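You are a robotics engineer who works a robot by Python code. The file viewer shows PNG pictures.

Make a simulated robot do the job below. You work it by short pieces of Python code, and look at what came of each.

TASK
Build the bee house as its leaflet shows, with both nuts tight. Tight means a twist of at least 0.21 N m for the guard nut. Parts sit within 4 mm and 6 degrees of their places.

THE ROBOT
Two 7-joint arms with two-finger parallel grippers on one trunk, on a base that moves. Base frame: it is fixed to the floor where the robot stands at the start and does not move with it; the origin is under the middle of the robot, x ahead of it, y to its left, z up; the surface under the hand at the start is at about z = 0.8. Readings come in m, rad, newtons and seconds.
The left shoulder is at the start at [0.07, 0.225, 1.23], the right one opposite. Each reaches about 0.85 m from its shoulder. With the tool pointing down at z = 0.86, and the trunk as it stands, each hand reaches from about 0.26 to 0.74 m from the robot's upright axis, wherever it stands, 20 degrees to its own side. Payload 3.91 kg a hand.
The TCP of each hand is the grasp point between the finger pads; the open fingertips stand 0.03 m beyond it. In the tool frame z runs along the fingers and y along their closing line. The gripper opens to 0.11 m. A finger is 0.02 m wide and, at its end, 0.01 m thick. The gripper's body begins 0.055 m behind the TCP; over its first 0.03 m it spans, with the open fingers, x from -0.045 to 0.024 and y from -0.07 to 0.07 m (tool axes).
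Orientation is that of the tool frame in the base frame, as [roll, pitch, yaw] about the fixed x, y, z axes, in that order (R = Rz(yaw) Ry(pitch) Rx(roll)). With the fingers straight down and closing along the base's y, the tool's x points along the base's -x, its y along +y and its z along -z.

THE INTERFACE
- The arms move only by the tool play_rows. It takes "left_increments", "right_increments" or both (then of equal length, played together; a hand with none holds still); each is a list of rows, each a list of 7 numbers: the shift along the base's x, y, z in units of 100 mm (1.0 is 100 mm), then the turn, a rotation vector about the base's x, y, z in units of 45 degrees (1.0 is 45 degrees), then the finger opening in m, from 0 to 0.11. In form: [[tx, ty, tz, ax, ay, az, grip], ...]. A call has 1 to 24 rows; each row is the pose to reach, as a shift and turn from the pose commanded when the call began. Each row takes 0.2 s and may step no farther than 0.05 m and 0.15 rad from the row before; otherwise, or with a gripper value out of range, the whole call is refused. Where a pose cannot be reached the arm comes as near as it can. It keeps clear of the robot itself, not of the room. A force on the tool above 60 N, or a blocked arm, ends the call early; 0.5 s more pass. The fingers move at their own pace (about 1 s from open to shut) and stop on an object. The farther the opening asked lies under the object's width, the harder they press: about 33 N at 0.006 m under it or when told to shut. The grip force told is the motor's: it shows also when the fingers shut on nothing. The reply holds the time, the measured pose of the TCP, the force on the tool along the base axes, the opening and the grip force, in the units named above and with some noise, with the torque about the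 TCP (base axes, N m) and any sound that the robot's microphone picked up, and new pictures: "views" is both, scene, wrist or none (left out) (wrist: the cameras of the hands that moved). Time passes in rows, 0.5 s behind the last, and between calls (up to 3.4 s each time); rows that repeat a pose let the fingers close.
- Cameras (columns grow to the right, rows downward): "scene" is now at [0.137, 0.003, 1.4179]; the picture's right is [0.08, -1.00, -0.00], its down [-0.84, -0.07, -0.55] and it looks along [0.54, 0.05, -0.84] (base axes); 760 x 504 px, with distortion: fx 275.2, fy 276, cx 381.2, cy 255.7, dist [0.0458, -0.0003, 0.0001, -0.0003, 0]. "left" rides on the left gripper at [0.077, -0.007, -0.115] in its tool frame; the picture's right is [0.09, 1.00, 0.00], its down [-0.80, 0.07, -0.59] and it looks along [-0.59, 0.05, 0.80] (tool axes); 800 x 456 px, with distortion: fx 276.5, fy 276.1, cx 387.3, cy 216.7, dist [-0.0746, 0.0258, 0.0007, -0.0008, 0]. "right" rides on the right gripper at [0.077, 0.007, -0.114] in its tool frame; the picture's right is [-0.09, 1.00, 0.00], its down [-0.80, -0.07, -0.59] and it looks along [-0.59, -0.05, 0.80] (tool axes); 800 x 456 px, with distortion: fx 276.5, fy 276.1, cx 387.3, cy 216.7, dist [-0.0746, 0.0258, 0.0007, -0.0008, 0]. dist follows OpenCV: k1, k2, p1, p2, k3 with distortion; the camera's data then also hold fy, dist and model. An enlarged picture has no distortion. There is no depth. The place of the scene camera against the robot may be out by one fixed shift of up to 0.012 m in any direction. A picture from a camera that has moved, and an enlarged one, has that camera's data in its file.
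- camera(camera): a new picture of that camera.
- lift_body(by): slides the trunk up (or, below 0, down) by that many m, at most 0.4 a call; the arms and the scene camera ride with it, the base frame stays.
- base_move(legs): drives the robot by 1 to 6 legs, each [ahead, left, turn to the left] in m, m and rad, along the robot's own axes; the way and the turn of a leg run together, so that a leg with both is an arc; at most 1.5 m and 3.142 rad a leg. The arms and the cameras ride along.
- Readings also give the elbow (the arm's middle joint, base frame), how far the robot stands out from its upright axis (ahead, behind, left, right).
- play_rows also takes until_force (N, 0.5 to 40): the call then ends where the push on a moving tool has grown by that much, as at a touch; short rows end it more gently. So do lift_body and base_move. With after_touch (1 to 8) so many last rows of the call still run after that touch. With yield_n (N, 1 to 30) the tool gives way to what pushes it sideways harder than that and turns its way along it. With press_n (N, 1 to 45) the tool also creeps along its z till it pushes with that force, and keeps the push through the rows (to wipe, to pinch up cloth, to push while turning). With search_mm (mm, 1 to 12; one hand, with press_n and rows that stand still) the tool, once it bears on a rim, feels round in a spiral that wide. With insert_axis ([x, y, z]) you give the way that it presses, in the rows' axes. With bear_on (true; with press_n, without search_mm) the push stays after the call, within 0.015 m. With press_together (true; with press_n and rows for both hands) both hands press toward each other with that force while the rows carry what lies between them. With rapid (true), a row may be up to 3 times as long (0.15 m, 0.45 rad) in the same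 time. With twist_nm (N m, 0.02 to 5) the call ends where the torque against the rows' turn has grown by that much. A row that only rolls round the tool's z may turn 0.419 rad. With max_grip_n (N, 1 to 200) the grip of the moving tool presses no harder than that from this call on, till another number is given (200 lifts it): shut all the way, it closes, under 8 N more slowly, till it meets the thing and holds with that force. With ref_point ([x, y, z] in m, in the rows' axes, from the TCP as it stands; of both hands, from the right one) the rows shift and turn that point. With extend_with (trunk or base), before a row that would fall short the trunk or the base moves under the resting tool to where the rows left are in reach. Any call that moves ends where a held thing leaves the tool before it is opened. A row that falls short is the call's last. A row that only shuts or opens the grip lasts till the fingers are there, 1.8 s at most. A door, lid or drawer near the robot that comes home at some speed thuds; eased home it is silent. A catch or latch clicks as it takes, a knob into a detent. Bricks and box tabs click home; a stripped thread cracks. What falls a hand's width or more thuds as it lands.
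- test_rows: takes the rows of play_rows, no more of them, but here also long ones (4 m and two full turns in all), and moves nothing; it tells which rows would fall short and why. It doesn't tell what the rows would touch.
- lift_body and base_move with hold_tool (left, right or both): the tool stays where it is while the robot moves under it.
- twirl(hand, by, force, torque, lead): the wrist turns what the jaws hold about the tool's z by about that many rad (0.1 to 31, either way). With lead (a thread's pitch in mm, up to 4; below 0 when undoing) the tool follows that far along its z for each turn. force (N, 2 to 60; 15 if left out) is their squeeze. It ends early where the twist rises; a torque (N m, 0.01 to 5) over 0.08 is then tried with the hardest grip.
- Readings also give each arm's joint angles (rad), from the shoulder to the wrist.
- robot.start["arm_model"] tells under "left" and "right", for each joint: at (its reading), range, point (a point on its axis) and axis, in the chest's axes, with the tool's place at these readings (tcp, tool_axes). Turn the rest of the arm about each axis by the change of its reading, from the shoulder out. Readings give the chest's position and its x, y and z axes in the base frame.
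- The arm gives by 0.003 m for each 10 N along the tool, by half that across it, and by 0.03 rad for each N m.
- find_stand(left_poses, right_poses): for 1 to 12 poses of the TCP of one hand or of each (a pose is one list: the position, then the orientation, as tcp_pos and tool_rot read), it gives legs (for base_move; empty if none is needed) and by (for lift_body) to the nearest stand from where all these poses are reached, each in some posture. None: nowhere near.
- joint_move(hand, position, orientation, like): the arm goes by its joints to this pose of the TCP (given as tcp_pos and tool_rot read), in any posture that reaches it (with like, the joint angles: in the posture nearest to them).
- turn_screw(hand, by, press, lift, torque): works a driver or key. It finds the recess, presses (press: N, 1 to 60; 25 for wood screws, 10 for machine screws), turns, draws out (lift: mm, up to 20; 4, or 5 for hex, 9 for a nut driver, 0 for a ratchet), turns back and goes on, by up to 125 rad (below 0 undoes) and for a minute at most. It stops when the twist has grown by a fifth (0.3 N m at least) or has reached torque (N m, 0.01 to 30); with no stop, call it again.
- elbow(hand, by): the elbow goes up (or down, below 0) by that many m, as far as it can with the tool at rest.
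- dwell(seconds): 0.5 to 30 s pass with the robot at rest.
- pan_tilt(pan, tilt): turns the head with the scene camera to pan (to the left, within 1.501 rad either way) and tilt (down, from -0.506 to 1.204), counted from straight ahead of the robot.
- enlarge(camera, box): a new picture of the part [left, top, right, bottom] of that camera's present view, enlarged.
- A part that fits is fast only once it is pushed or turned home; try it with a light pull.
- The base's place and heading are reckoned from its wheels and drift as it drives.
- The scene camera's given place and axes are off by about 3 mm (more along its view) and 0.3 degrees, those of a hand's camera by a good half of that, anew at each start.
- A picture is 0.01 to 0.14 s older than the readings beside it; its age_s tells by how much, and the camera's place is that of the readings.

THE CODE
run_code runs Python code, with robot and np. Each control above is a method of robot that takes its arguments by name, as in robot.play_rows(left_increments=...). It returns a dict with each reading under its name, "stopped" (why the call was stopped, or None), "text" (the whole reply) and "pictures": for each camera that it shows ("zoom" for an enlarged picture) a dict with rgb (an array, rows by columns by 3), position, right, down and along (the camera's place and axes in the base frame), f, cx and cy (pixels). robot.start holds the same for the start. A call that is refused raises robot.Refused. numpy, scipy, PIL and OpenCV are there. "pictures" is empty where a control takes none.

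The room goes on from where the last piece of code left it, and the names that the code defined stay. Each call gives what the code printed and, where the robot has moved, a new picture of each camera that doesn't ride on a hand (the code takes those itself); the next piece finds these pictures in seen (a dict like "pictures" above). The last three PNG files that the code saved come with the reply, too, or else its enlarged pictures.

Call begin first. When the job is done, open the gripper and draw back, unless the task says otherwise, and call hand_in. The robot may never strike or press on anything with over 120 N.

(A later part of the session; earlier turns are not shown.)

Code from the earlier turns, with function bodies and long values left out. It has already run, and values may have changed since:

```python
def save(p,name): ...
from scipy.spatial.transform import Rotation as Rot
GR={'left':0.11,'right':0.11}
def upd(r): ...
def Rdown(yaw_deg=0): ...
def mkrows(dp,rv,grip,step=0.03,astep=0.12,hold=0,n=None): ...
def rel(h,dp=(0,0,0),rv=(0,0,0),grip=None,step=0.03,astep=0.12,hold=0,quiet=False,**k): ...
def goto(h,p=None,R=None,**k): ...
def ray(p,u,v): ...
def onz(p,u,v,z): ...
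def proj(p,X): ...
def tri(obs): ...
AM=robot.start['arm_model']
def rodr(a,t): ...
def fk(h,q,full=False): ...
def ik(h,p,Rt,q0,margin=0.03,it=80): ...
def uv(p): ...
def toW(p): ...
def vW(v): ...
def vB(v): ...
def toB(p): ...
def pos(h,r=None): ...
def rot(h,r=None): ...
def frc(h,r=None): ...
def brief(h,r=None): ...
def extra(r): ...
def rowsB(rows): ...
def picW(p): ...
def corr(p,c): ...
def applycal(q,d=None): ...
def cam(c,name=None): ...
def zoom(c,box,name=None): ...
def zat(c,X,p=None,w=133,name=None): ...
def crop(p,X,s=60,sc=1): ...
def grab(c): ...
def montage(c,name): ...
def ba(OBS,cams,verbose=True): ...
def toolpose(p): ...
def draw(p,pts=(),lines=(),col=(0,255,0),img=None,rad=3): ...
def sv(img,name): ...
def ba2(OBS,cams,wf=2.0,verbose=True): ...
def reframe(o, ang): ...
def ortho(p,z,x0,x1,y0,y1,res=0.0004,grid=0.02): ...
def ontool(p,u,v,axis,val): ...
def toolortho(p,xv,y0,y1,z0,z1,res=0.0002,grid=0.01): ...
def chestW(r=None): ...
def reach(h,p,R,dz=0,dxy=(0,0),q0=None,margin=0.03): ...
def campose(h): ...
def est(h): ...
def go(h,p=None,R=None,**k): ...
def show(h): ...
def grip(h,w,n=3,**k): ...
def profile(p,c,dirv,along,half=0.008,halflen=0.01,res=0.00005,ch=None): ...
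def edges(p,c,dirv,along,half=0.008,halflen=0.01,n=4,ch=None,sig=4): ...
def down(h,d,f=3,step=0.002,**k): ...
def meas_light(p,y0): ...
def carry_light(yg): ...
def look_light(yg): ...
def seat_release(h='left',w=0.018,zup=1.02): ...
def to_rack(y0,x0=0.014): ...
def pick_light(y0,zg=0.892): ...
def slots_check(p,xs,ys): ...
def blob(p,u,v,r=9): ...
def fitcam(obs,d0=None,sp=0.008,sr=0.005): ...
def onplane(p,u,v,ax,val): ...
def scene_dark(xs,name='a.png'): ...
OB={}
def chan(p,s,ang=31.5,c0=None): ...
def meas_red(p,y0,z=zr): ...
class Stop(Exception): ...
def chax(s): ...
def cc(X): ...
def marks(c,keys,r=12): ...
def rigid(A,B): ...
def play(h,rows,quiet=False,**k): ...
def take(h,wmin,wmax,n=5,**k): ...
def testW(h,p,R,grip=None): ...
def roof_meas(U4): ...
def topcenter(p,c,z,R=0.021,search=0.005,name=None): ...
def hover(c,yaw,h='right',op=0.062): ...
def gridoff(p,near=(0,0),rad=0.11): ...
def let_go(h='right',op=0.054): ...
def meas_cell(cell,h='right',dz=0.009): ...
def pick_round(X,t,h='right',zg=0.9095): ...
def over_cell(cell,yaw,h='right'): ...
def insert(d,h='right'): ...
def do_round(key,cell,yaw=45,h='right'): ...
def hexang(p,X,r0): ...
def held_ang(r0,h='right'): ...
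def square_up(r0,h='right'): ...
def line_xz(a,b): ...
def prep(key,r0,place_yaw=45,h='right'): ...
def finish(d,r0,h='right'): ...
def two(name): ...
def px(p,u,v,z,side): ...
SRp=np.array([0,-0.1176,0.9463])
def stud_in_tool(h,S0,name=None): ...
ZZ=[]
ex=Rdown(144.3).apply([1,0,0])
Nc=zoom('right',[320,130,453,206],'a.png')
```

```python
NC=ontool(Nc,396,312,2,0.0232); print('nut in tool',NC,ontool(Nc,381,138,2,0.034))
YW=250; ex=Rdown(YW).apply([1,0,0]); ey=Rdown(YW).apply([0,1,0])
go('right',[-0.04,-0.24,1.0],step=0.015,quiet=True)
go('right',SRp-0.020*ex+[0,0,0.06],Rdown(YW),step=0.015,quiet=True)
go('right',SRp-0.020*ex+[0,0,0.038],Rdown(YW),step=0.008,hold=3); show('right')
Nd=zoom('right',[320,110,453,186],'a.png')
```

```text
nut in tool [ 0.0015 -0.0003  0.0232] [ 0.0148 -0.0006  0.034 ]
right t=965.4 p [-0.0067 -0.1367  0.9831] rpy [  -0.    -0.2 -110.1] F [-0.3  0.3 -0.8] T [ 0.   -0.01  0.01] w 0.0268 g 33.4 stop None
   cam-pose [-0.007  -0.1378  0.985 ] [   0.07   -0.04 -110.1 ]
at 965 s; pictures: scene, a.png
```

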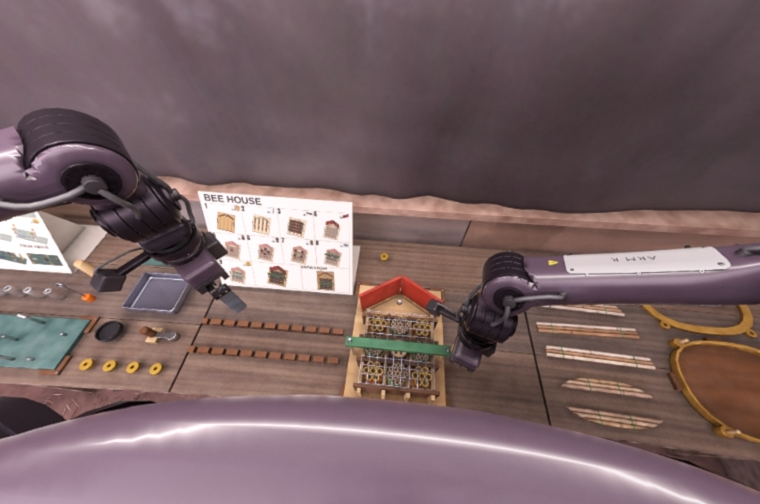

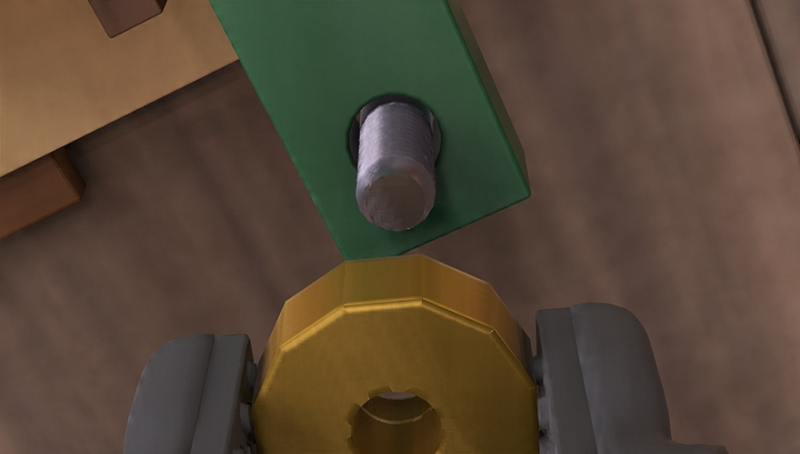

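```python
t,R=toolpose(Nd); st=ontool(Nd,395,202,2,t[2]-0.9463); print(st,ontool(Nd,394,138,2,t[2]-0.9285))
dd=st[:2]-np.array([0.0013,-0.0004])
rel('right',dd[0]*ex+dd[1]*ey,step=0.005,hold=3); show('right')
zoom('right',[320,110,453,186],'b.png')
r=down('right',0.014,f=2.5,step=0.0007)
Ne=zoom('right',[320,130,453,206],'a.png')
```

```text
[0.0185 0.0011 0.0387] [0.0188 0.0009 0.0565]
right t=966.9 p [ 0.0003 -0.1213  0.9841] rpy [  -0.    -0.2 -110.1] F [ 0.3  0.1 -1.1] T [-0.    0.04 -0.01] w 0.0268 g 33.1 stop None
   cam-pose [-0.0008 -0.1232  0.9847] [   0.11   -0.09 -110.01]
right t=969.1 p [ 0.0003 -0.1219  0.979 ] rpy [  -0.    -0.2 -110.1] F [-0.2  0.4  0.7] T [-0.05  0.05 -0.01] w 0.0268 g 33.2 stop stopped in row 8 (right hand): the force on the tool changed by as much as was asked; the commanded pose now lies on the row's line, as far along as the tool got
  >> stopped in row 8 (right hand): the force on the tool changed by as much as was asked; the commanded pose now lies on the row's line, as far along as the tool got
   cam-pose [ 0.     -0.1233  0.9805] [   0.04   -0.23 -110.1 ]
at 969 s; pictures: scene, b.png, a.png
```

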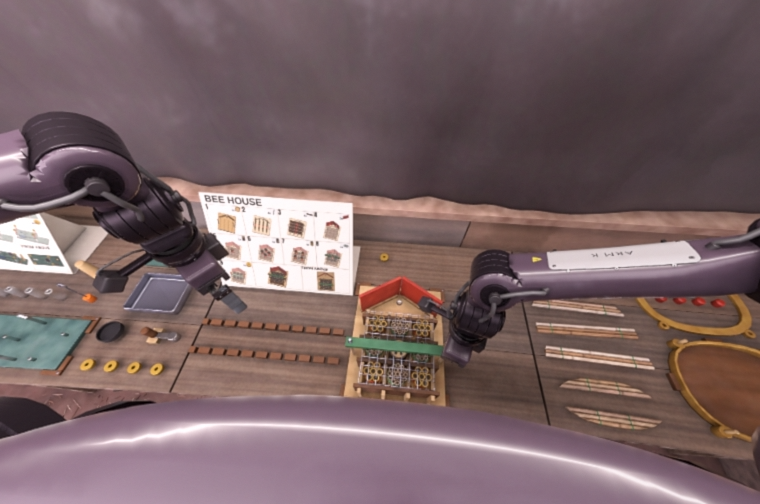

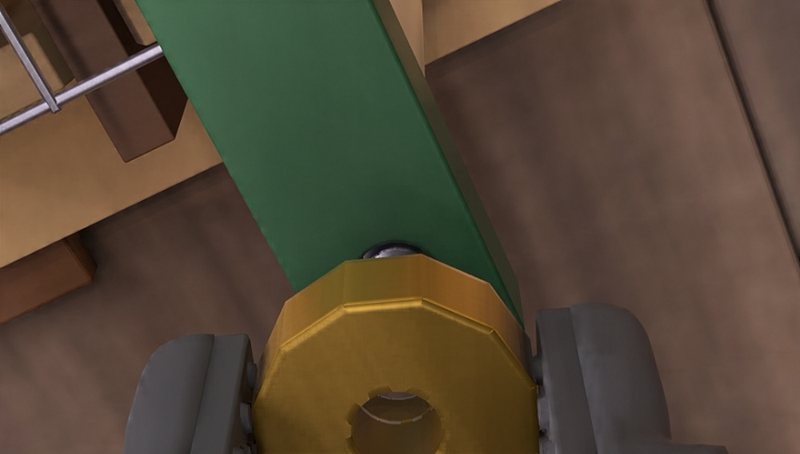

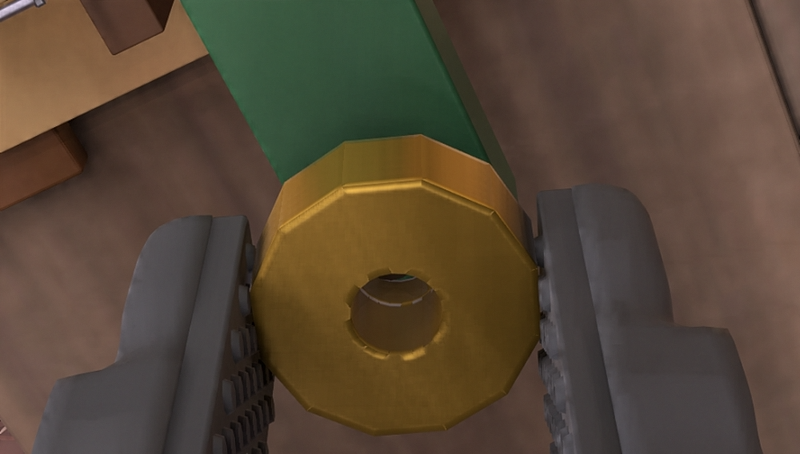

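```python
rel('right',[0,0,0.005],hold=3)
Nd=zoom('right',[320,110,453,186],'b.png'); t,R=toolpose(Nd)
print(ontool(Nd,394,241,2,t[2]-0.9285))
zb_=t[2]-0.9285
def tprof(p,c,dirv,along,half=0.004,halflen=0.001,n=3):
    t,R=toolpose(p); cw=t+R.apply(c); dw=R.apply(dirv)
    return [(round(float(e[0]-cw@dw*1000+np.dot(c,dirv)*1000),2),e[1]) for e in edges(p,cw,dw,R.apply(along),half=half,halflen=halflen,n=n,sig=2)]
print(tprof(Nd,[0.008,0,zb_],[1,0,0],[0,1,0]))
```

```text
right t=969.9 p [ 0.0016 -0.121   0.9849] rpy [  -0.    -0.2 -110.1] F [-0.7 -1.  -0.1] T [ 0.   -0.02  0.  ] w 0.0268 g 32.6 stop None
[ 0.007  -0.0002  0.057 ]
[(6.0, -125), (6.6, 47), (6.9, 32)]
at 970 s; pictures: scene, b.png
```

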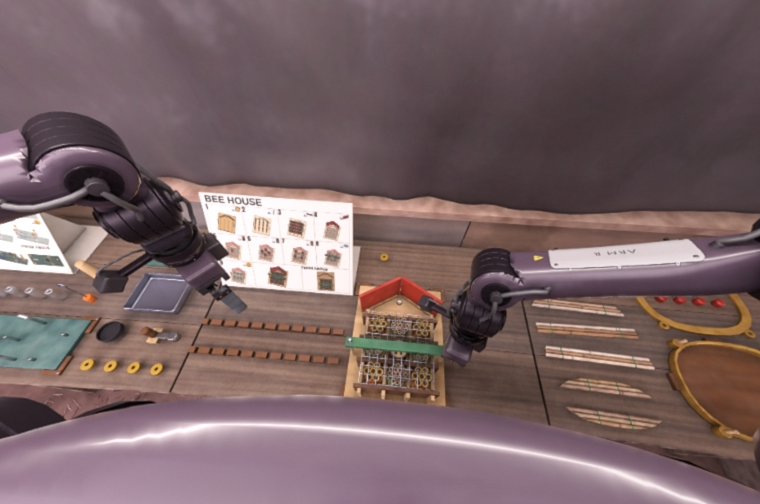

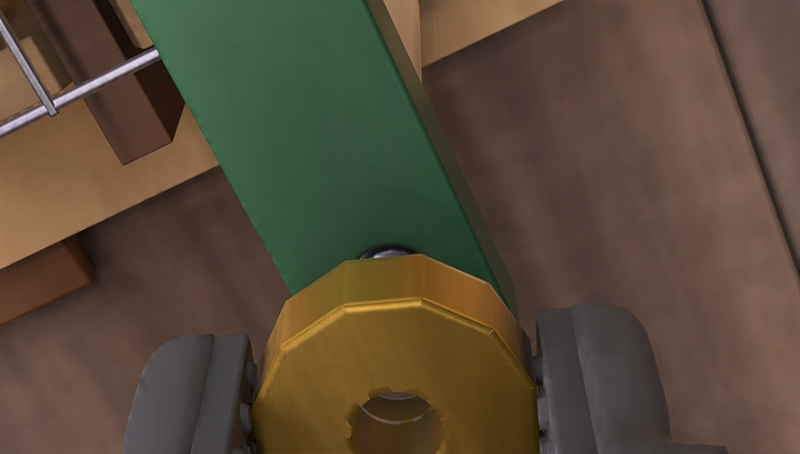

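```python
r=down('right',0.008,f=2,step=0.0007)
r=play('right',[[0,0,0,0,0,0,0.0]]*3,press_n=6,search_mm=2); show('right')
Ne=zoom('right',[320,130,453,206],'a.png')
```

```text
right t=972.2 p [ 0.0006 -0.1207  0.9803] rpy [  -0.    -0.2 -110.1] F [-0.7  0.7  0. ] T [ 0.01 -0.05  0.02] w 0.0268 g 33.0 stop stopped in row 9 (right hand): the force on the tool changed by as much as was asked; the commanded pose now lies on the row's line, as far along as the tool got
  >> stopped in row 9 (right hand): the force on the tool changed by as much as was asked; the commanded pose now lies on the row's line, as far along as the tool got
   cam-pose [ 0.0006 -0.1219  0.9811] [   0.11   -0.08 -110.09]
right t=990.4 p [-0.0006 -0.1211  0.9672] rpy [  -0.    -0.2 -110.9] F [-3.9 -1.1  4. ] T [-0.02 -0.08  0.05] w 0.0268 g 32.7 stop None
  >> the right tool went since the first touch: [0.0, 0.0002, -0.0002]
   cam-pose [-0.0014 -0.1233  0.969 ] [   0.01   -0.19 -110.76]
at 990 s; pictures: scene, a.png
```

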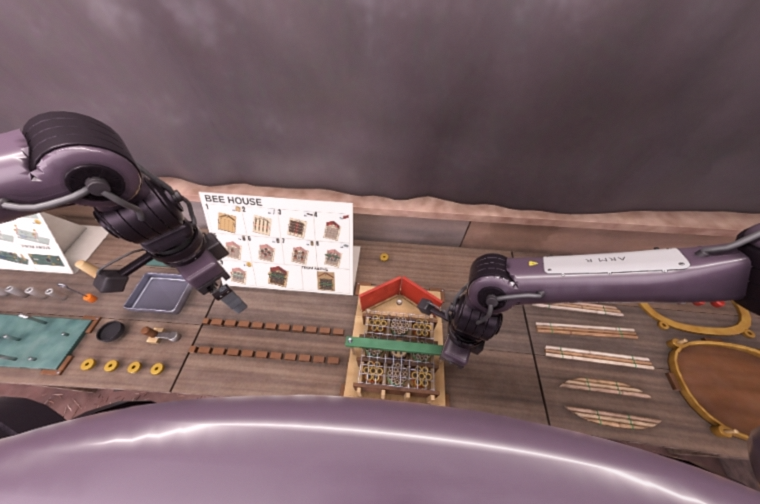

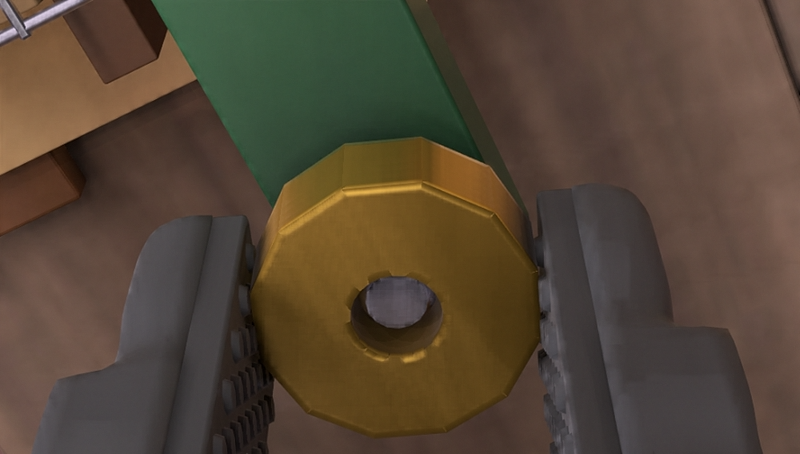

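```python
rel('right',[-0.0005,-0.0001,0],hold=4)
z0=est('right')[0][2]
r=rel('right',rv=[0,0,-np.radians(170)],astep=0.14,hold=2,press_n=4,twist_nm=0.12,ref_point=list(0.001*ex)); show('right')
print('sank',z0-est('right')[0][2])
Ne=zoom('right',[320,130,453,206],'a.png')
```

```text
right t=991.4 p [-0.0006 -0.1211  0.9672] rpy [  -0.1   -0.2 -110. ] F [-2.6 -1.   4.5] T [-0.02 -0.08 -0.03] w 0.0268 g 33.3 stop None
right t=996.4 p [ 0.0021 -0.1149  0.9653] rpy [-0.2 -0.6 80.1] F [0.8 5.9 5.4] T [0.17 0.1  0.08] w 0.0268 g 33.3 stop None
   cam-pose [ 0.0009 -0.1139  0.9669] [-0.16 -0.6  80.19]
sank 0.0013487066700546002
at 996 s; pictures: scene, a.png
```

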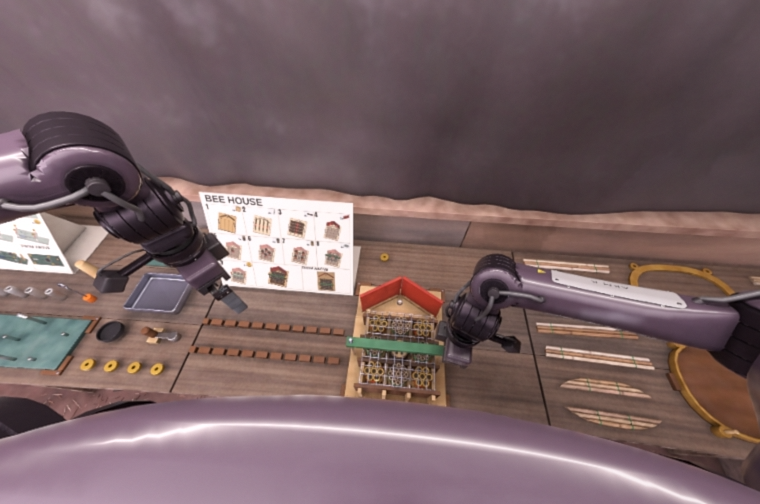

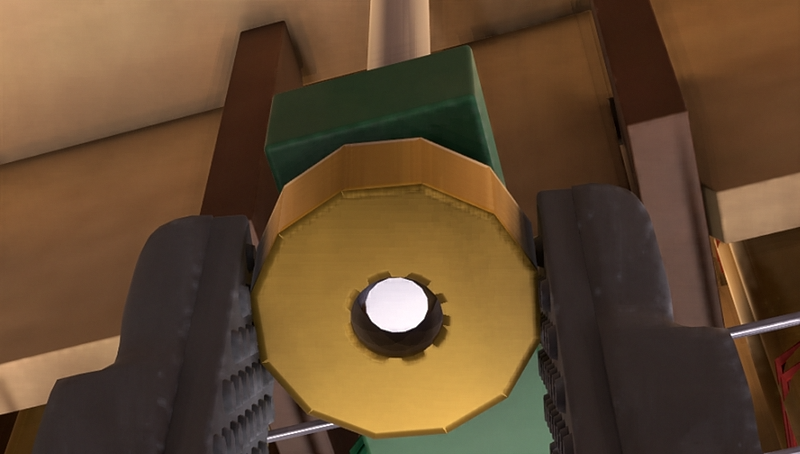

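```python
rel('right',[0,0.0006,0.001],hold=2)
grip('right',0.036)
goto('right',[0.0008,-0.118,0.9665],Rdown(80),hold=3); show('right')
Ne=zoom('right',[320,130,453,206],'b.png')
take('right',0.025,0.030,max_grip_n=15); rel('right',hold=4)
Ne=zoom('right',[320,130,453,206],'a.png')
```

```text
right t=997.1 p [ 0.0021 -0.1149  0.9653] rpy [-0.2 -0.6 80.1] F [ 1.1  4.1 -1. ] T [0.16 0.04 0.06] w 0.0268 g 33.2 stop None
right t=999.1 p [ 0.0016 -0.1146  0.9654] rpy [-0.1 -0.5 80.1] F [-0.2  0.4 -0.5] T [-0.01 -0.    0.  ] w 0.0359 g 0.0 stop None
right t=1000.0 p [-0.0001 -0.1229  0.9673] rpy [ 0.2  0.5 79.9] F [-1.1  0.   0.9] T [ 0.02 -0.    0.02] w 0.0359 g 0.1 stop None
   cam-pose [ 0.0001 -0.1211  0.9692] [ 0.41  0.5  80.07]
right t=1002.6 p [ 0.0023 -0.1221  0.967 ] rpy [ 0.   0.5 80.1] F [-0.9  4.8 -0.2] T [ 0.05 -0.02 -0.01] w 0.0272 g 12.2 stop None
right t=1003.7 p [ 0.0023 -0.1221  0.967 ] rpy [ 0.   0.5 80.1] F [-1.6  2.8 -0.1] T [ 0.09 -0.02  0.  ] w 0.0272 g 12.7 stop None
at 1004 s; pictures: scene, b.png, a.png
```

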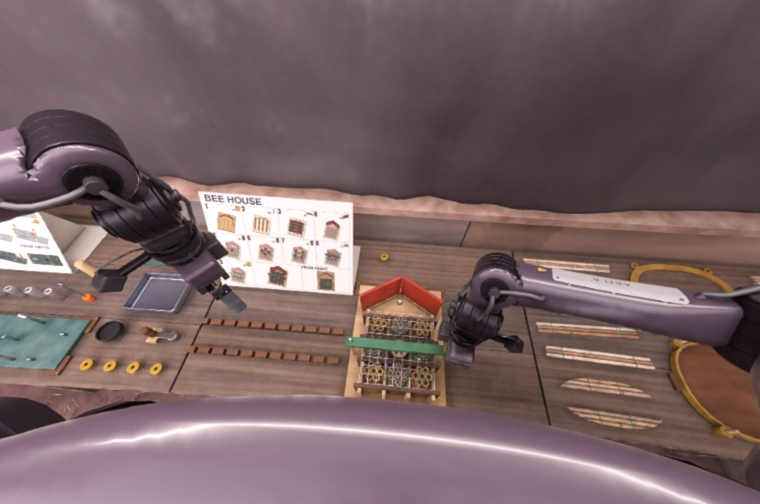

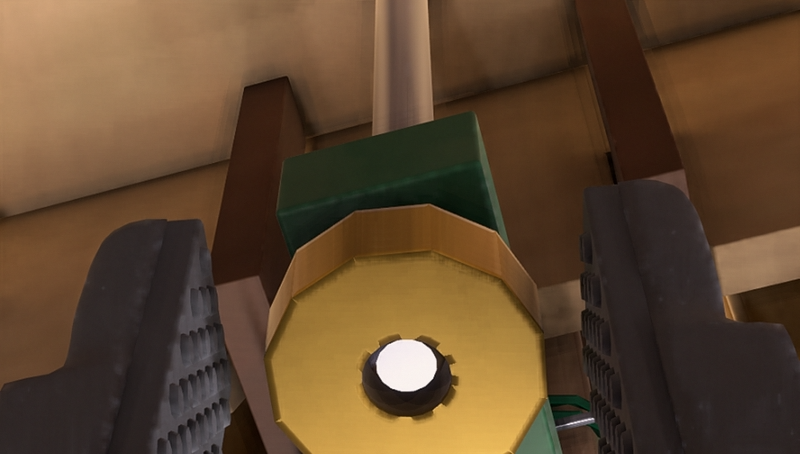

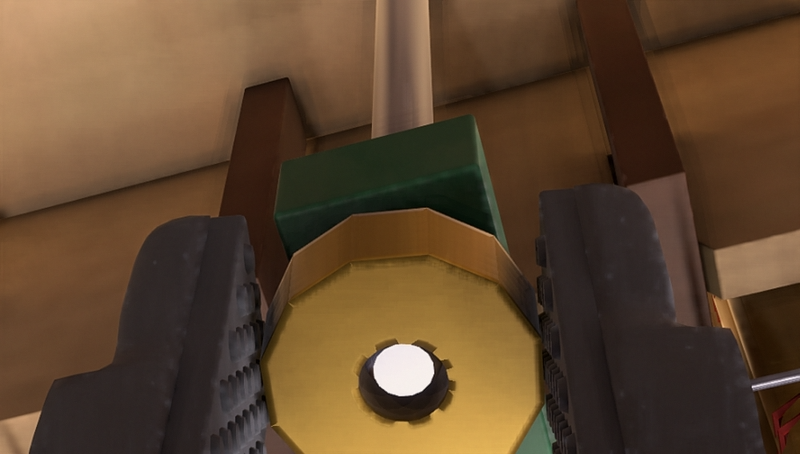

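```python
grip('right',0.036)
t,R=campose('right')
rel('right',[-0.0005,0.0043,-0.001],(Rdown(80)*R.inv()).as_rotvec()*0.7,hold=3); show('right')
Ne=zoom('right',[320,130,453,206],'b.png')
take('right',0.025,0.030,max_grip_n=15); rel('right',hold=4)
Ne=zoom('right',[320,130,453,206],'a.png')
```

```text
right t=1004.9 p [ 0.0009 -0.123   0.9676] rpy [ 0.   0.5 80.1] F [0.5 0.  0.5] T [ 0.01  0.03 -0.03] w 0.0364 g 0.2 stop None
right t=1005.8 p [ 0.0003 -0.1188  0.966 ] rpy [-0.1  0.  80.1] F [-0.3  0.   0.5] T [-0.02  0.    0.  ] w 0.0364 g 0.2 stop None
   cam-pose [-0.0009 -0.1181  0.9676] [-0.06 -0.04 80.19]
right t=1007.8 p [ 0.0016 -0.1191  0.9677] rpy [-0.1  0.1 79.9] F [3.2 0.3 1.5] T [-0.   -0.02  0.02] w 0.0271 g 15.9 stop None
right t=1008.9 p [ 0.0016 -0.1191  0.9677] rpy [-0.1  0.1 79.9] F [3.3 1.2 1.4] T [ 0.06 -0.    0.01] w 0.0271 g 16.0 stop None
at 1009 s; pictures: scene, b.png, a.png
```

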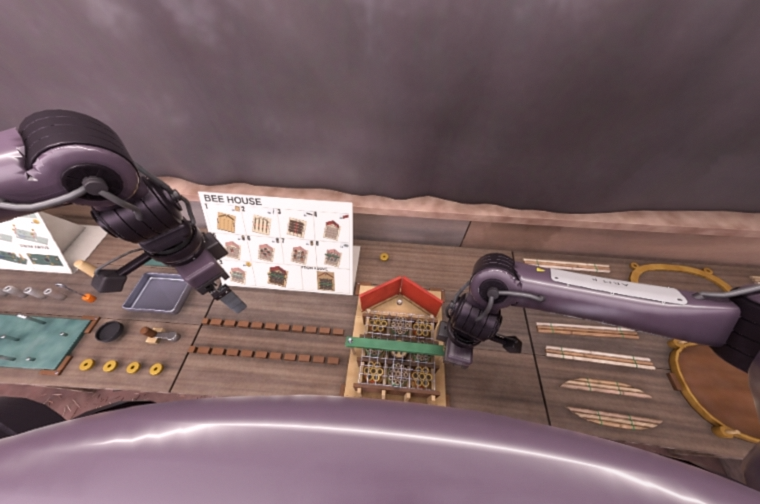

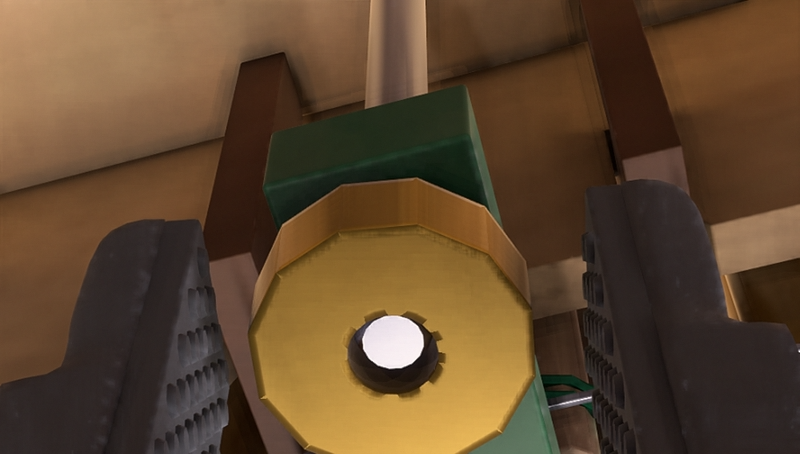

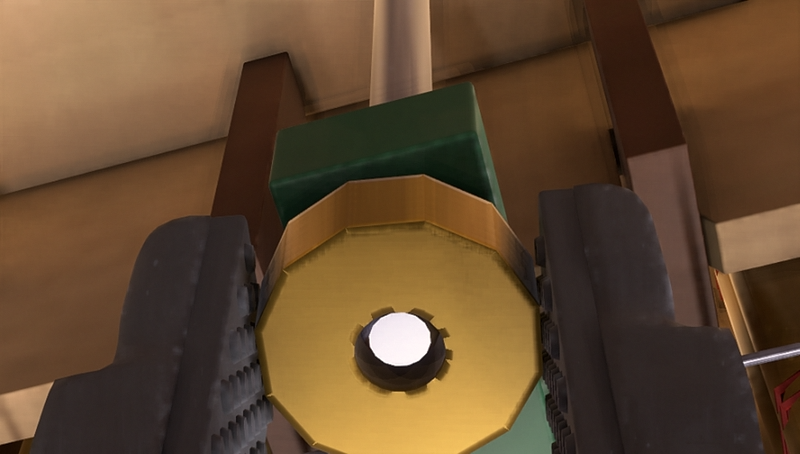

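```python
grip('right',0.036,max_grip_n=200)
rel('right',[0.0007,0.0007,-0.001],[0,0,np.radians(90)],hold=2); show('right')
zoom('right',[320,130,453,206],'b.png')
def twirl(h,**k):
    r=upd(robot.twirl(hand=h,**k)); GR[h]=float(min(0.11,r[h+'_grip_width'])); brief(h); extra(r); show(h); return r
r=twirl('right',by=6.3,force=12,lead=1.25)
Ne=zoom('right',[320,130,453,206],'a.png')
```

```text
right t=1010.1 p [ 0.0011 -0.1189  0.9677] rpy [-0.   0.1 79.9] F [ 0.2 -0.4  0.1] T [-0.   -0.02  0.01] w 0.0362 g 0.1 stop None
right t=1013.7 p [ 0.0009 -0.1181  0.9662] rpy [  0.    0.1 169.9] F [-0.5 -0.6 -0.4] T [-0.   -0.03  0.  ] w 0.0362 g 0.1 stop None
   cam-pose [-0.0019 -0.1179  0.967 ] [  0.08   0.1  170.03]
right t=1041.0 p [ 0.0014 -0.1184  0.9639] rpy [ -0.1   0.7 169. ] F [0.2 1.4 0. ] T [ 0.   -0.01  0.01] w 0.0425 g 0.1 stop None
  >> fingers rolled: 6.301 | strokes: 4
   cam-pose [-0.0034 -0.1186  0.9653] [ -0.24   0.6  169.16]
at 1041 s; pictures: scene, b.png, a.png
```

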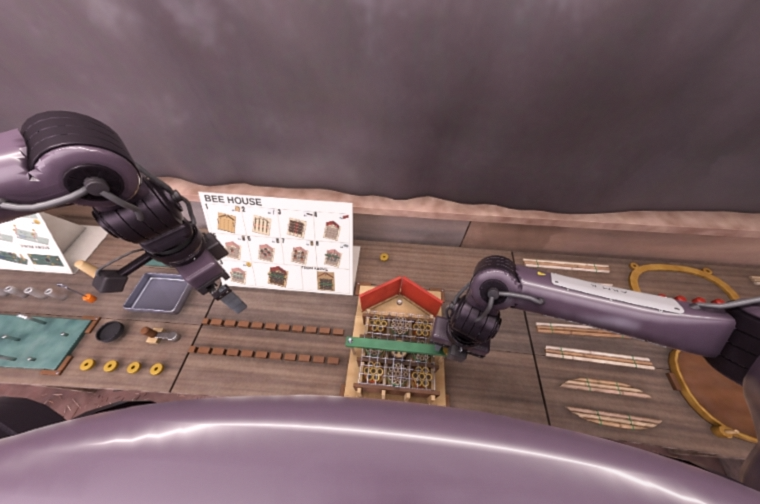

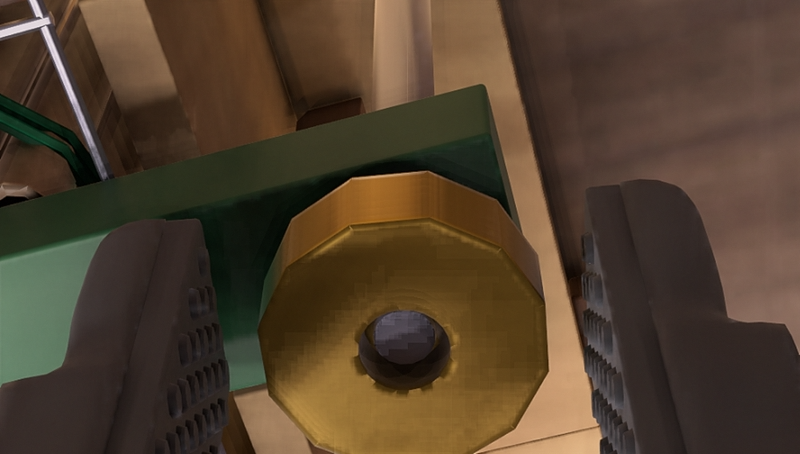

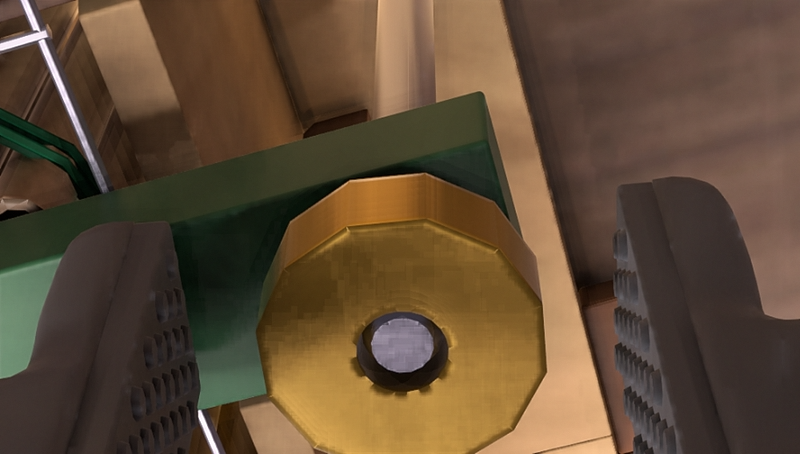

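```python
r=twirl('right',by=6.3,force=12,lead=1.25)
Ne=zoom('right',[320,130,453,206],'a.png')
rel('right',[0,0,0.035],step=0.008,quiet=True)
go('right',[0.0,-0.20,1.02],Rdown(90),grip=0.09,hold=2)
p=cam('right'); zat('right',[0,-0.1176,0.935],p,name='b.png');
```

```text
right t=1068.8 p [ 0.0018 -0.1187  0.9638] rpy [ -0.1   0.1 167.9] F [ 0.8 -0.7  0.9] T [-0.01 -0.   -0.01] w 0.0425 g 0.0 stop None
  >> fingers rolled: 6.301 | strokes: 4
   cam-pose [-0.0026 -0.1193  0.964 ] [ -0.12   0.12 168.08]
right t=1073.9 p [ 0.0025 -0.1994  1.0195] rpy [-0.1  0.1 90.1] F [ 0.4  0.2 -0.3] T [-0.01 -0.02  0.02] w 0.0899 g 0.1 stop None
at 1074 s; pictures: scene, a.png, b.png
```

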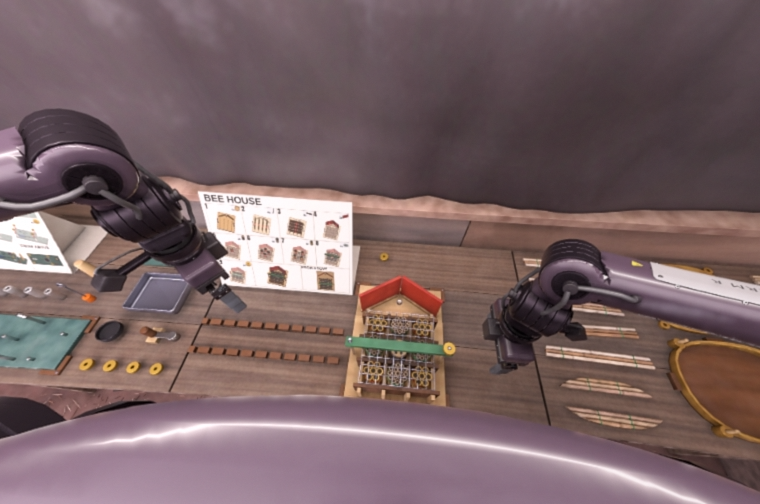

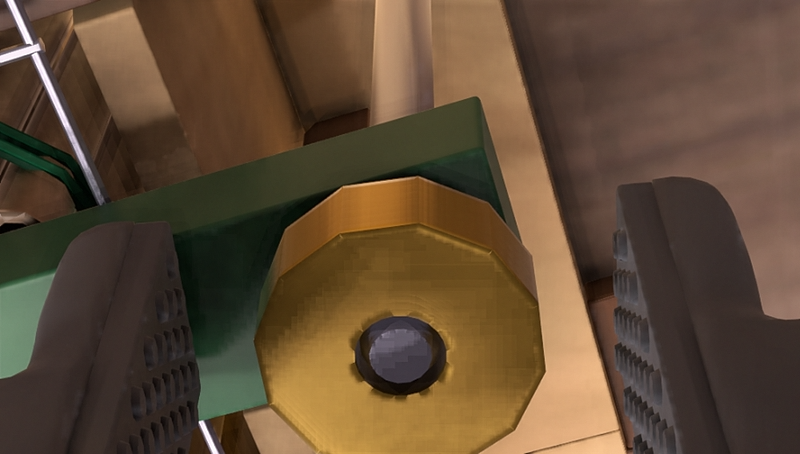

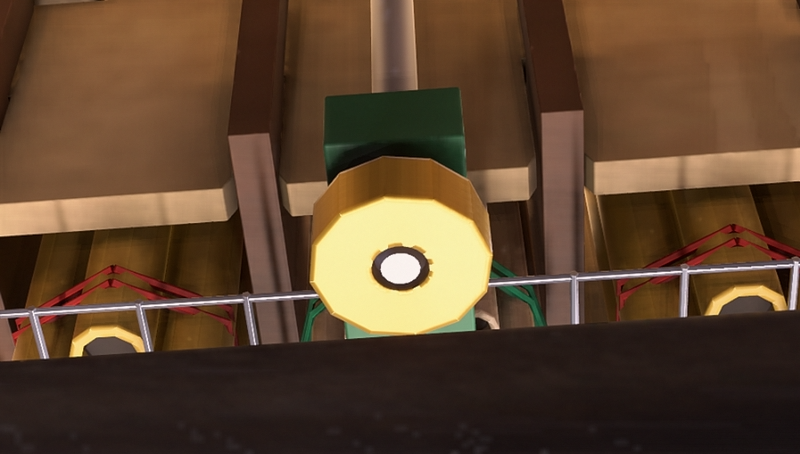

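```python
p=cam('right'); Nf=zat('right',[0,-0.1176,0.935],p)
c=onz(Nf,400,267,0.944); print('centre',c)
print('nut top edge',onplane(Nf,405,197,1,c[1]-0.0137),'nut bottom edge',onplane(Nf,407,158,1,c[1]-0.0139),'bar top',onplane(Nf,395,143,1,c[1]-0.0112),'bar bottom',onplane(Nf,393,92,1,c[1]-0.0112))
def Rtilt(yaw,pitch): return Rot.from_euler('y',-pitch,degrees=True)*Rdown(yaw)
print(Rtilt(0,15).apply([0,0,1]))
for dxy in ((0,0),(0.05,0),(0.08,0)):
  for dz in (-0.1,-0.15,-0.2):
    s=''
    for h,yw,pt in [('right',0,0),('right',0,15),('right',0,25),('left',0,0),('left',0,15),('left',0,25)]:
        s+=' %s%d:%d'%(h[0],pt,reach(h,[0.325-0.025*np.sin(np.radians(pt)),0.06,0.835],Rtilt(yw,pt),dz,dxy,q0=AM[h]['at'])[1]*1000)
    print(dxy,dz,s)
print(chestW()[0])
```

```text
centre [ 0.     -0.1169  0.944 ]
nut top edge [-0.0017 -0.1306  0.9448] nut bottom edge [-0.0022 -0.1308  0.9354] bar top [-0.0003 -0.1281  0.9275] bar bottom [-0.0003 -0.1281  0.9132]
[ 0.2588  0.     -0.9659]
(0, 0) -0.1  r0:76 r15:14 r25:0 l0:47 l15:0 l25:0
(0, 0) -0.15  r0:39 r15:0 r25:0 l0:28 l15:0 l25:0
(0, 0) -0.2  r0:28 r15:0 r25:0 l0:16 l15:0 l25:0
(0.05, 0) -0.1  r0:21 r15:0 r25:0 l0:0 l15:0 l25:0
(0.05, 0) -0.15  r0:7 r15:0 r25:0 l0:0 l15:0 l25:0
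(0.05, 0) -0.2  r0:0 r15:0 r25:0 l0:0 l15:0 l25:0
(0.08, 0) -0.1  r0:3 r15:0 r25:0 l0:0 l15:0 l25:0
(0.08, 0) -0.15  r0:0 r15:0 r25:0 l0:0 l15:0 l25:0
(0.08, 0) -0.2  r0:0 r15:0 r25:0 l0:0 l15:0 l25:0
[-0.3124  0.0199  1.4233]
at 1074 s; pictures: 1486_zoom.png
```

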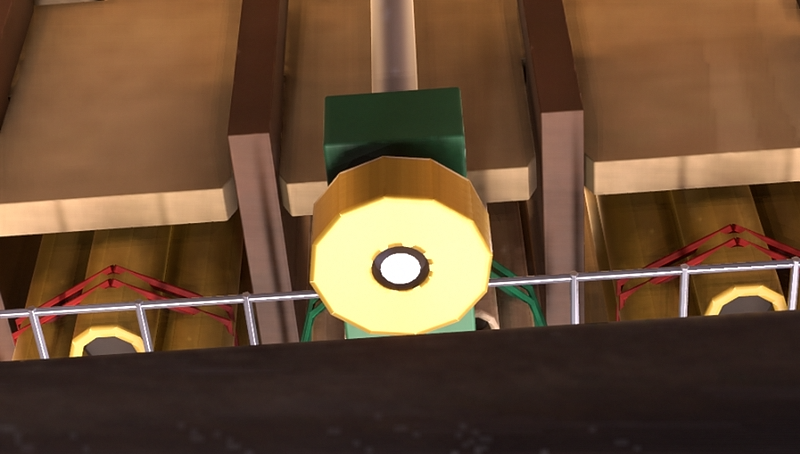

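```python
go('right',[0.08,-0.30,1.18],Rdown(50),quiet=True)
go('left',[0.08,0.28,1.20],Rdown(-30),grip=0.045,quiet=True)
r=upd(robot.base_move(legs=[[0.05,0,0]])); extra(r); print(r['stopped'])
r=upd(robot.lift_body(by=-0.12)); brief('left'); brief('right'); print(chestW()[0])
RT=Rtilt(-15,6)
go('left',[0.27,0.06,1.05],RT,quiet=True)
go('left',[0.295,0.06,1.0],RT,hold=2); show('left')
p=cam('left','b.png'); Na=zat('left',OB['nut2'],p,name='a.png')
testW('left',[0.322,0.06,0.835],RT)
```

```text
None
left t=1081.6 p [0.1316 0.2795 1.0803] rpy [ -0.4  -0.1 -30.2] F [ 0.1 -1.  -0.3] T [ 0.01 -0.01  0.01] w 0.0454 g 0.0 stop None
right t=1081.6 p [ 0.1313 -0.3022  1.0611] rpy [-0.3 -0.4 49.9] F [ 0.1 -0.1  0.1] T [ 0.02  0.   -0.02] w 0.0899 g 0.1 stop None
[-0.2616  0.0188  1.3031]
left t=1085.1 p [0.2947 0.0605 0.9982] rpy [  1.4  -6.1 -15.2] F [-1.1  0.6  0.2] T [ 0.02 -0.05  0.02] w 0.0454 g 0.1 stop None
   cam-pose [0.2946 0.0606 0.9999] [  1.66  -6.05 -15.13]
every row is in reach
at 1085 s; pictures: scene, b.png, a.png
```

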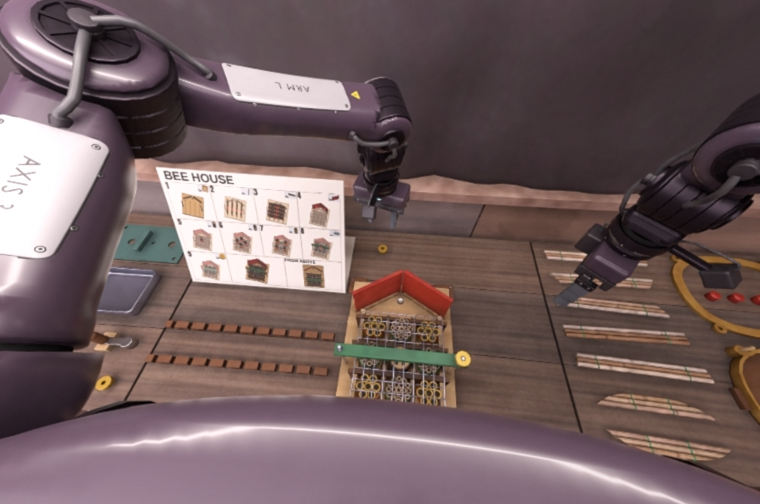

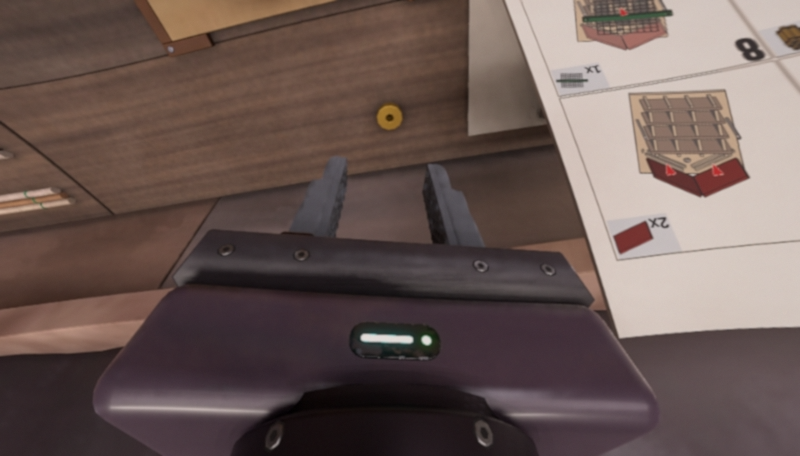

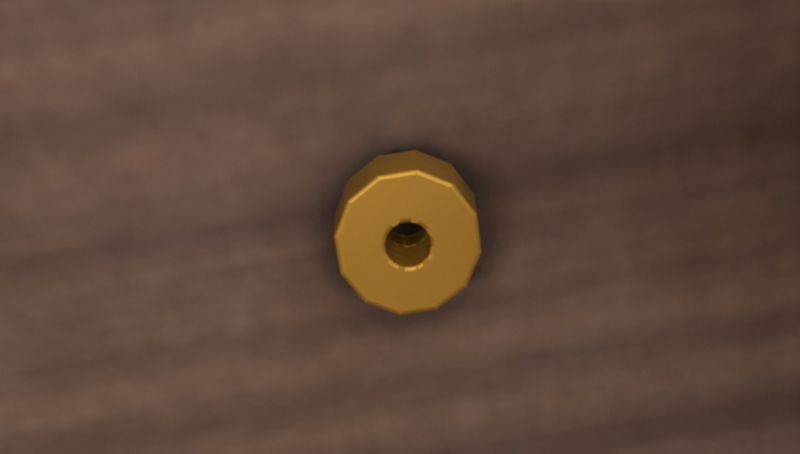

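```python
Xn=onz(Na,408,244,0.81); v=onz(Na,415,171,0.81)-onz(Na,380,176,0.81); fa=np.degrees(np.arctan2(v[1],v[0]))-90; print(Xn,fa)
yw=((fa+30)%30)-30; print(yw)
if yw>-6: yw=yw
def Rlean(yaw,pitch): return Rot.from_euler('z',yaw,degrees=True)*Rot.from_euler('y',-pitch,degrees=True)*Rdown(0)
RT=Rlean(yw,6); zt_=RT.apply([0,0,1])
G2=np.array([Xn[0],Xn[1],0.805])-zt_*0.028; print(G2)
go('left',[0.305,G2[1],0.97],RT,step=0.015,quiet=True)
go('left',[0.305,G2[1],0.875],RT,step=0.005,until_force=3,hold=1); show('left')
go('left',[G2[0]-0.002,G2[1],0.86],RT,step=0.003,until_force=3,hold=2); show('left')
p=cam('left'); Na=zat('left',Xn,p,name='a.png')
sc=cam('scene'); zat('scene',[0.30,0.06,0.92],sc,w=170,name='c.png');
```

```text
[0.3297 0.0612 0.81  ] -2.304780231423024
-2.304780231423024
[0.3268 0.0613 0.8328]
left t=1091.1 p [0.3045 0.0609 0.8751] rpy [-0.1 -6.1 -2.1] F [ 0.4 -0.1 -0.1] T [ 0.01  0.   -0.04] w 0.0454 g 0.1 stop None
   cam-pose [0.3046 0.06   0.8737] [ 0.   -6.07 -2.15]
left t=1093.5 p [0.3252 0.0622 0.8603] rpy [-0.1 -5.9 -2.6] F [-0.4  0.6  0.4] T [0.01 0.01 0.  ] w 0.0454 g 0.1 stop None
   cam-pose [0.3237 0.0614 0.8603] [-0.   -6.01 -2.68]
at 1094 s; pictures: scene, a.png, c.png
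```

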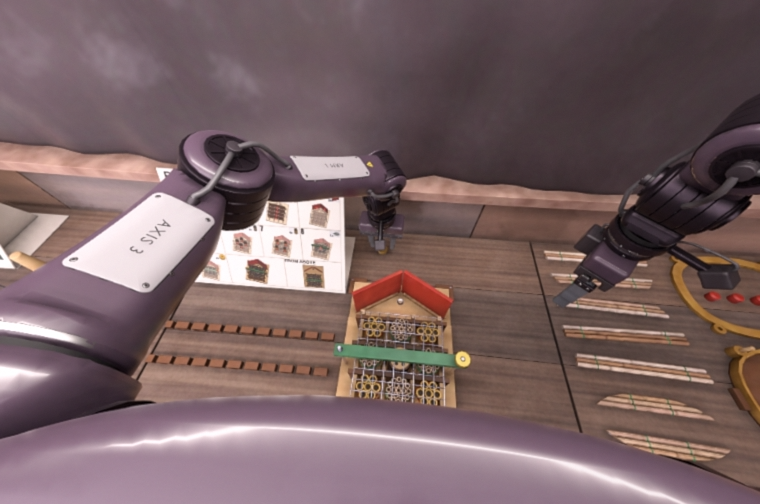

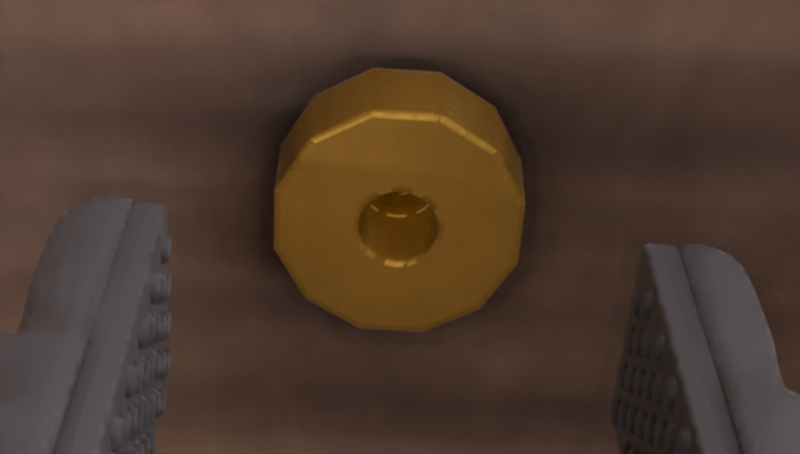

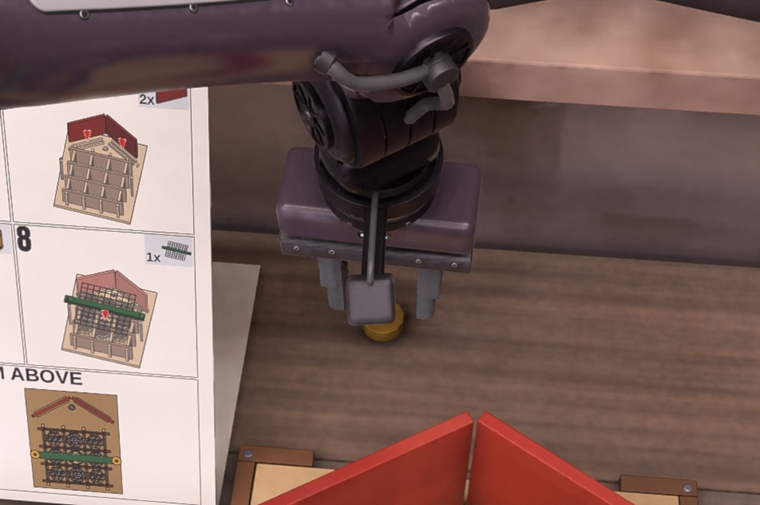

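```python
t,R=toolpose(Na); Xn=onz(Na,398,228,0.81); G2=np.array([Xn[0]-0.001,Xn[1],0.806])-zt_*0.028; print(Xn,G2,t)
r=rel('left',G2-t,step=0.002,until_force=2.5,hold=1); show('left')
if r['stopped']: rel('left',[0,0,0.0015],hold=1)
take('left',0.025,0.030)
rel('left',[-0.004,0,0.03],step=0.005,hold=1)
Nb=zoom('left',[320,130,453,206],'a.png')
go('left',[0.305,0.061,0.90],step=0.006,quiet=True)
go('left',[0.295,0.061,1.0],step=0.012,quiet=True)
go('left',[0.14,0.08,1.03],step=0.015,quiet=True)
go('left',[0.11,0.22,1.03],step=0.015)
```

```text
[0.3295 0.061  0.81  ] [0.3256 0.0611 0.8338] [0.3237 0.0614 0.8603]
left t=1096.7 p [0.3276 0.0615 0.8339] rpy [-0.1 -5.9 -2.6] F [0.2 0.1 0. ] T [0.01 0.01 0.02] w 0.0454 g 0.0 stop None
   cam-pose [0.3271 0.0617 0.8328] [ 0.09 -6.08 -2.7 ]
left t=1098.7 p [0.3275 0.0612 0.834 ] rpy [-0.1 -5.8 -2.6] F [-0.3  0.1  0.2] T [-0.02 -0.03 -0.01] w 0.0259 g 33.2 stop None
left t=1100.5 p [0.3231 0.0603 0.8654] rpy [-0.1 -5.8 -2.6] F [-0.2 -0.   0.3] T [-0.    0.02  0.02] w 0.0259 g 33.3 stop None
  >> left hand out of reach, approached as far as the arm can: row 11 (row 11: joint 5, 7 at its end (1 is at the shoulder); short by 0.006 m and 0.0 rad)
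Traceback (most recent call last):
  File "code137", line 10, in <module>
    go('left',[0.14,0.08,1.03],step=0.015,quiet=True)
    ~~^^^^^^^^^^^^^^^^^^^^^^^^^^^^^^^^^^^^^^^^^^^^^^^
  File "code26", line 10, in go
    return rel(h,dp,rv,**k)
  File "code3", line 41, in rel
    r=play(h,mkrows(dp/m,rv/m,g,step,astep,hold if i==m-1 else 0),quiet=quiet or i<m-1,**k)
  File "code78", line 5, in play
    if 'out of reach' in r['text']: raise Stop('out of reach')
                                    ^^^^^^^^^^^^^^^^^^^^^^^^^^
Stop: out of reach
at 1108 s; pictures: scene, a.png
```

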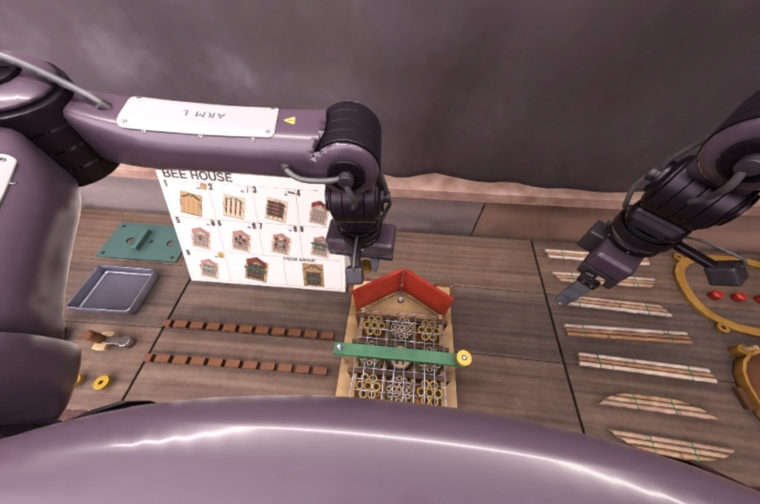

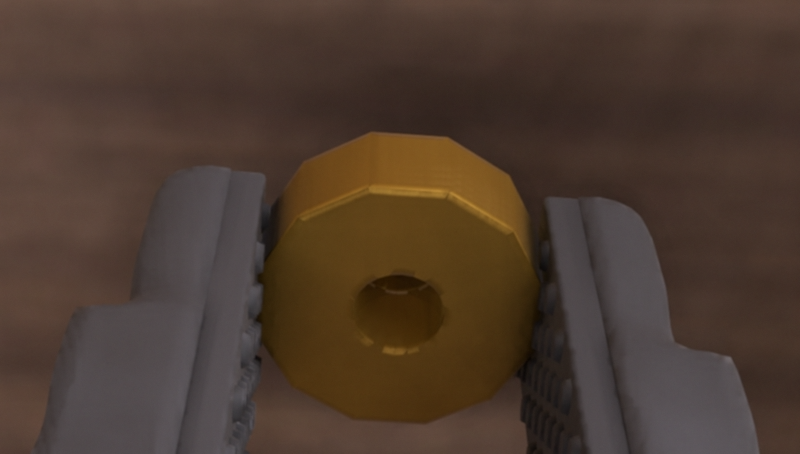

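```python
r=upd(robot.lift_body(by=0.11)); r=upd(robot.base_move(legs=[[-0.05,0,0]])); extra(r); brief('left'); print(chestW()[0])
RS=Rlean(-90,6)
go('left',[0.10,0.30,1.05],RS,step=0.015,astep=0.1,quiet=True)
go('left',[0.10,0.30,0.843],RS,step=0.015,hold=1,quiet=True)
r=down('left',0.016,f=2,step=0.001)
grip('left',0.04)
rel('left',[0,0,0.015],step=0.005,quiet=True)
t,R=campose('left'); c=t+R.apply([0,0,0.028]); 
go('left',[c[0],c[1],0.85],Rdown(-90),hold=3); show('left')
Na=zoom('left',[320,110,453,186],'a.png')
```

```text
left t=1111.4 p [0.0937 0.079  1.1388] rpy [ 0.  -6.2 -2.5] F [-0.6 -0.1 -0.7] T [0.   0.02 0.  ] w 0.0262 g 33.0 stop None
[-0.315   0.017   1.4048]
left t=1121.6 p [0.1023 0.3002 0.833 ] rpy [ -0.2  -6.  -89.9] F [0.5 1.  0.7] T [-0.02 -0.01  0.01] w 0.0262 g 33.2 stop stopped in row 12 (left hand): the force on the tool changed by as much as was asked; the commanded pose now lies on the row's line, as far along as the tool got
  >> stopped in row 12 (left hand): the force on the tool changed by as much as was asked; the commanded pose now lies on the row's line, as far along as the tool got
   cam-pose [0.1    0.3003 0.8337] [  0.05  -5.82 -89.97]
left t=1122.8 p [0.1024 0.2998 0.8334] rpy [ -0.4  -5.9 -89.9] F [-0.2  0.7 -0.3] T [0.02 0.   0.01] w 0.04 g 0.0 stop None
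left t=1125.7 p [0.1008 0.2978 0.8503] rpy [ -0.1  -0.2 -90.3] F [-0.5  0.5 -0.4] T [-0.02  0.    0.01] w 0.04 g 0.1 stop None
   cam-pose [0.0991 0.2974 0.8519] [  0.16  -0.13 -90.33]
at 1126 s; pictures: scene, a.png
```

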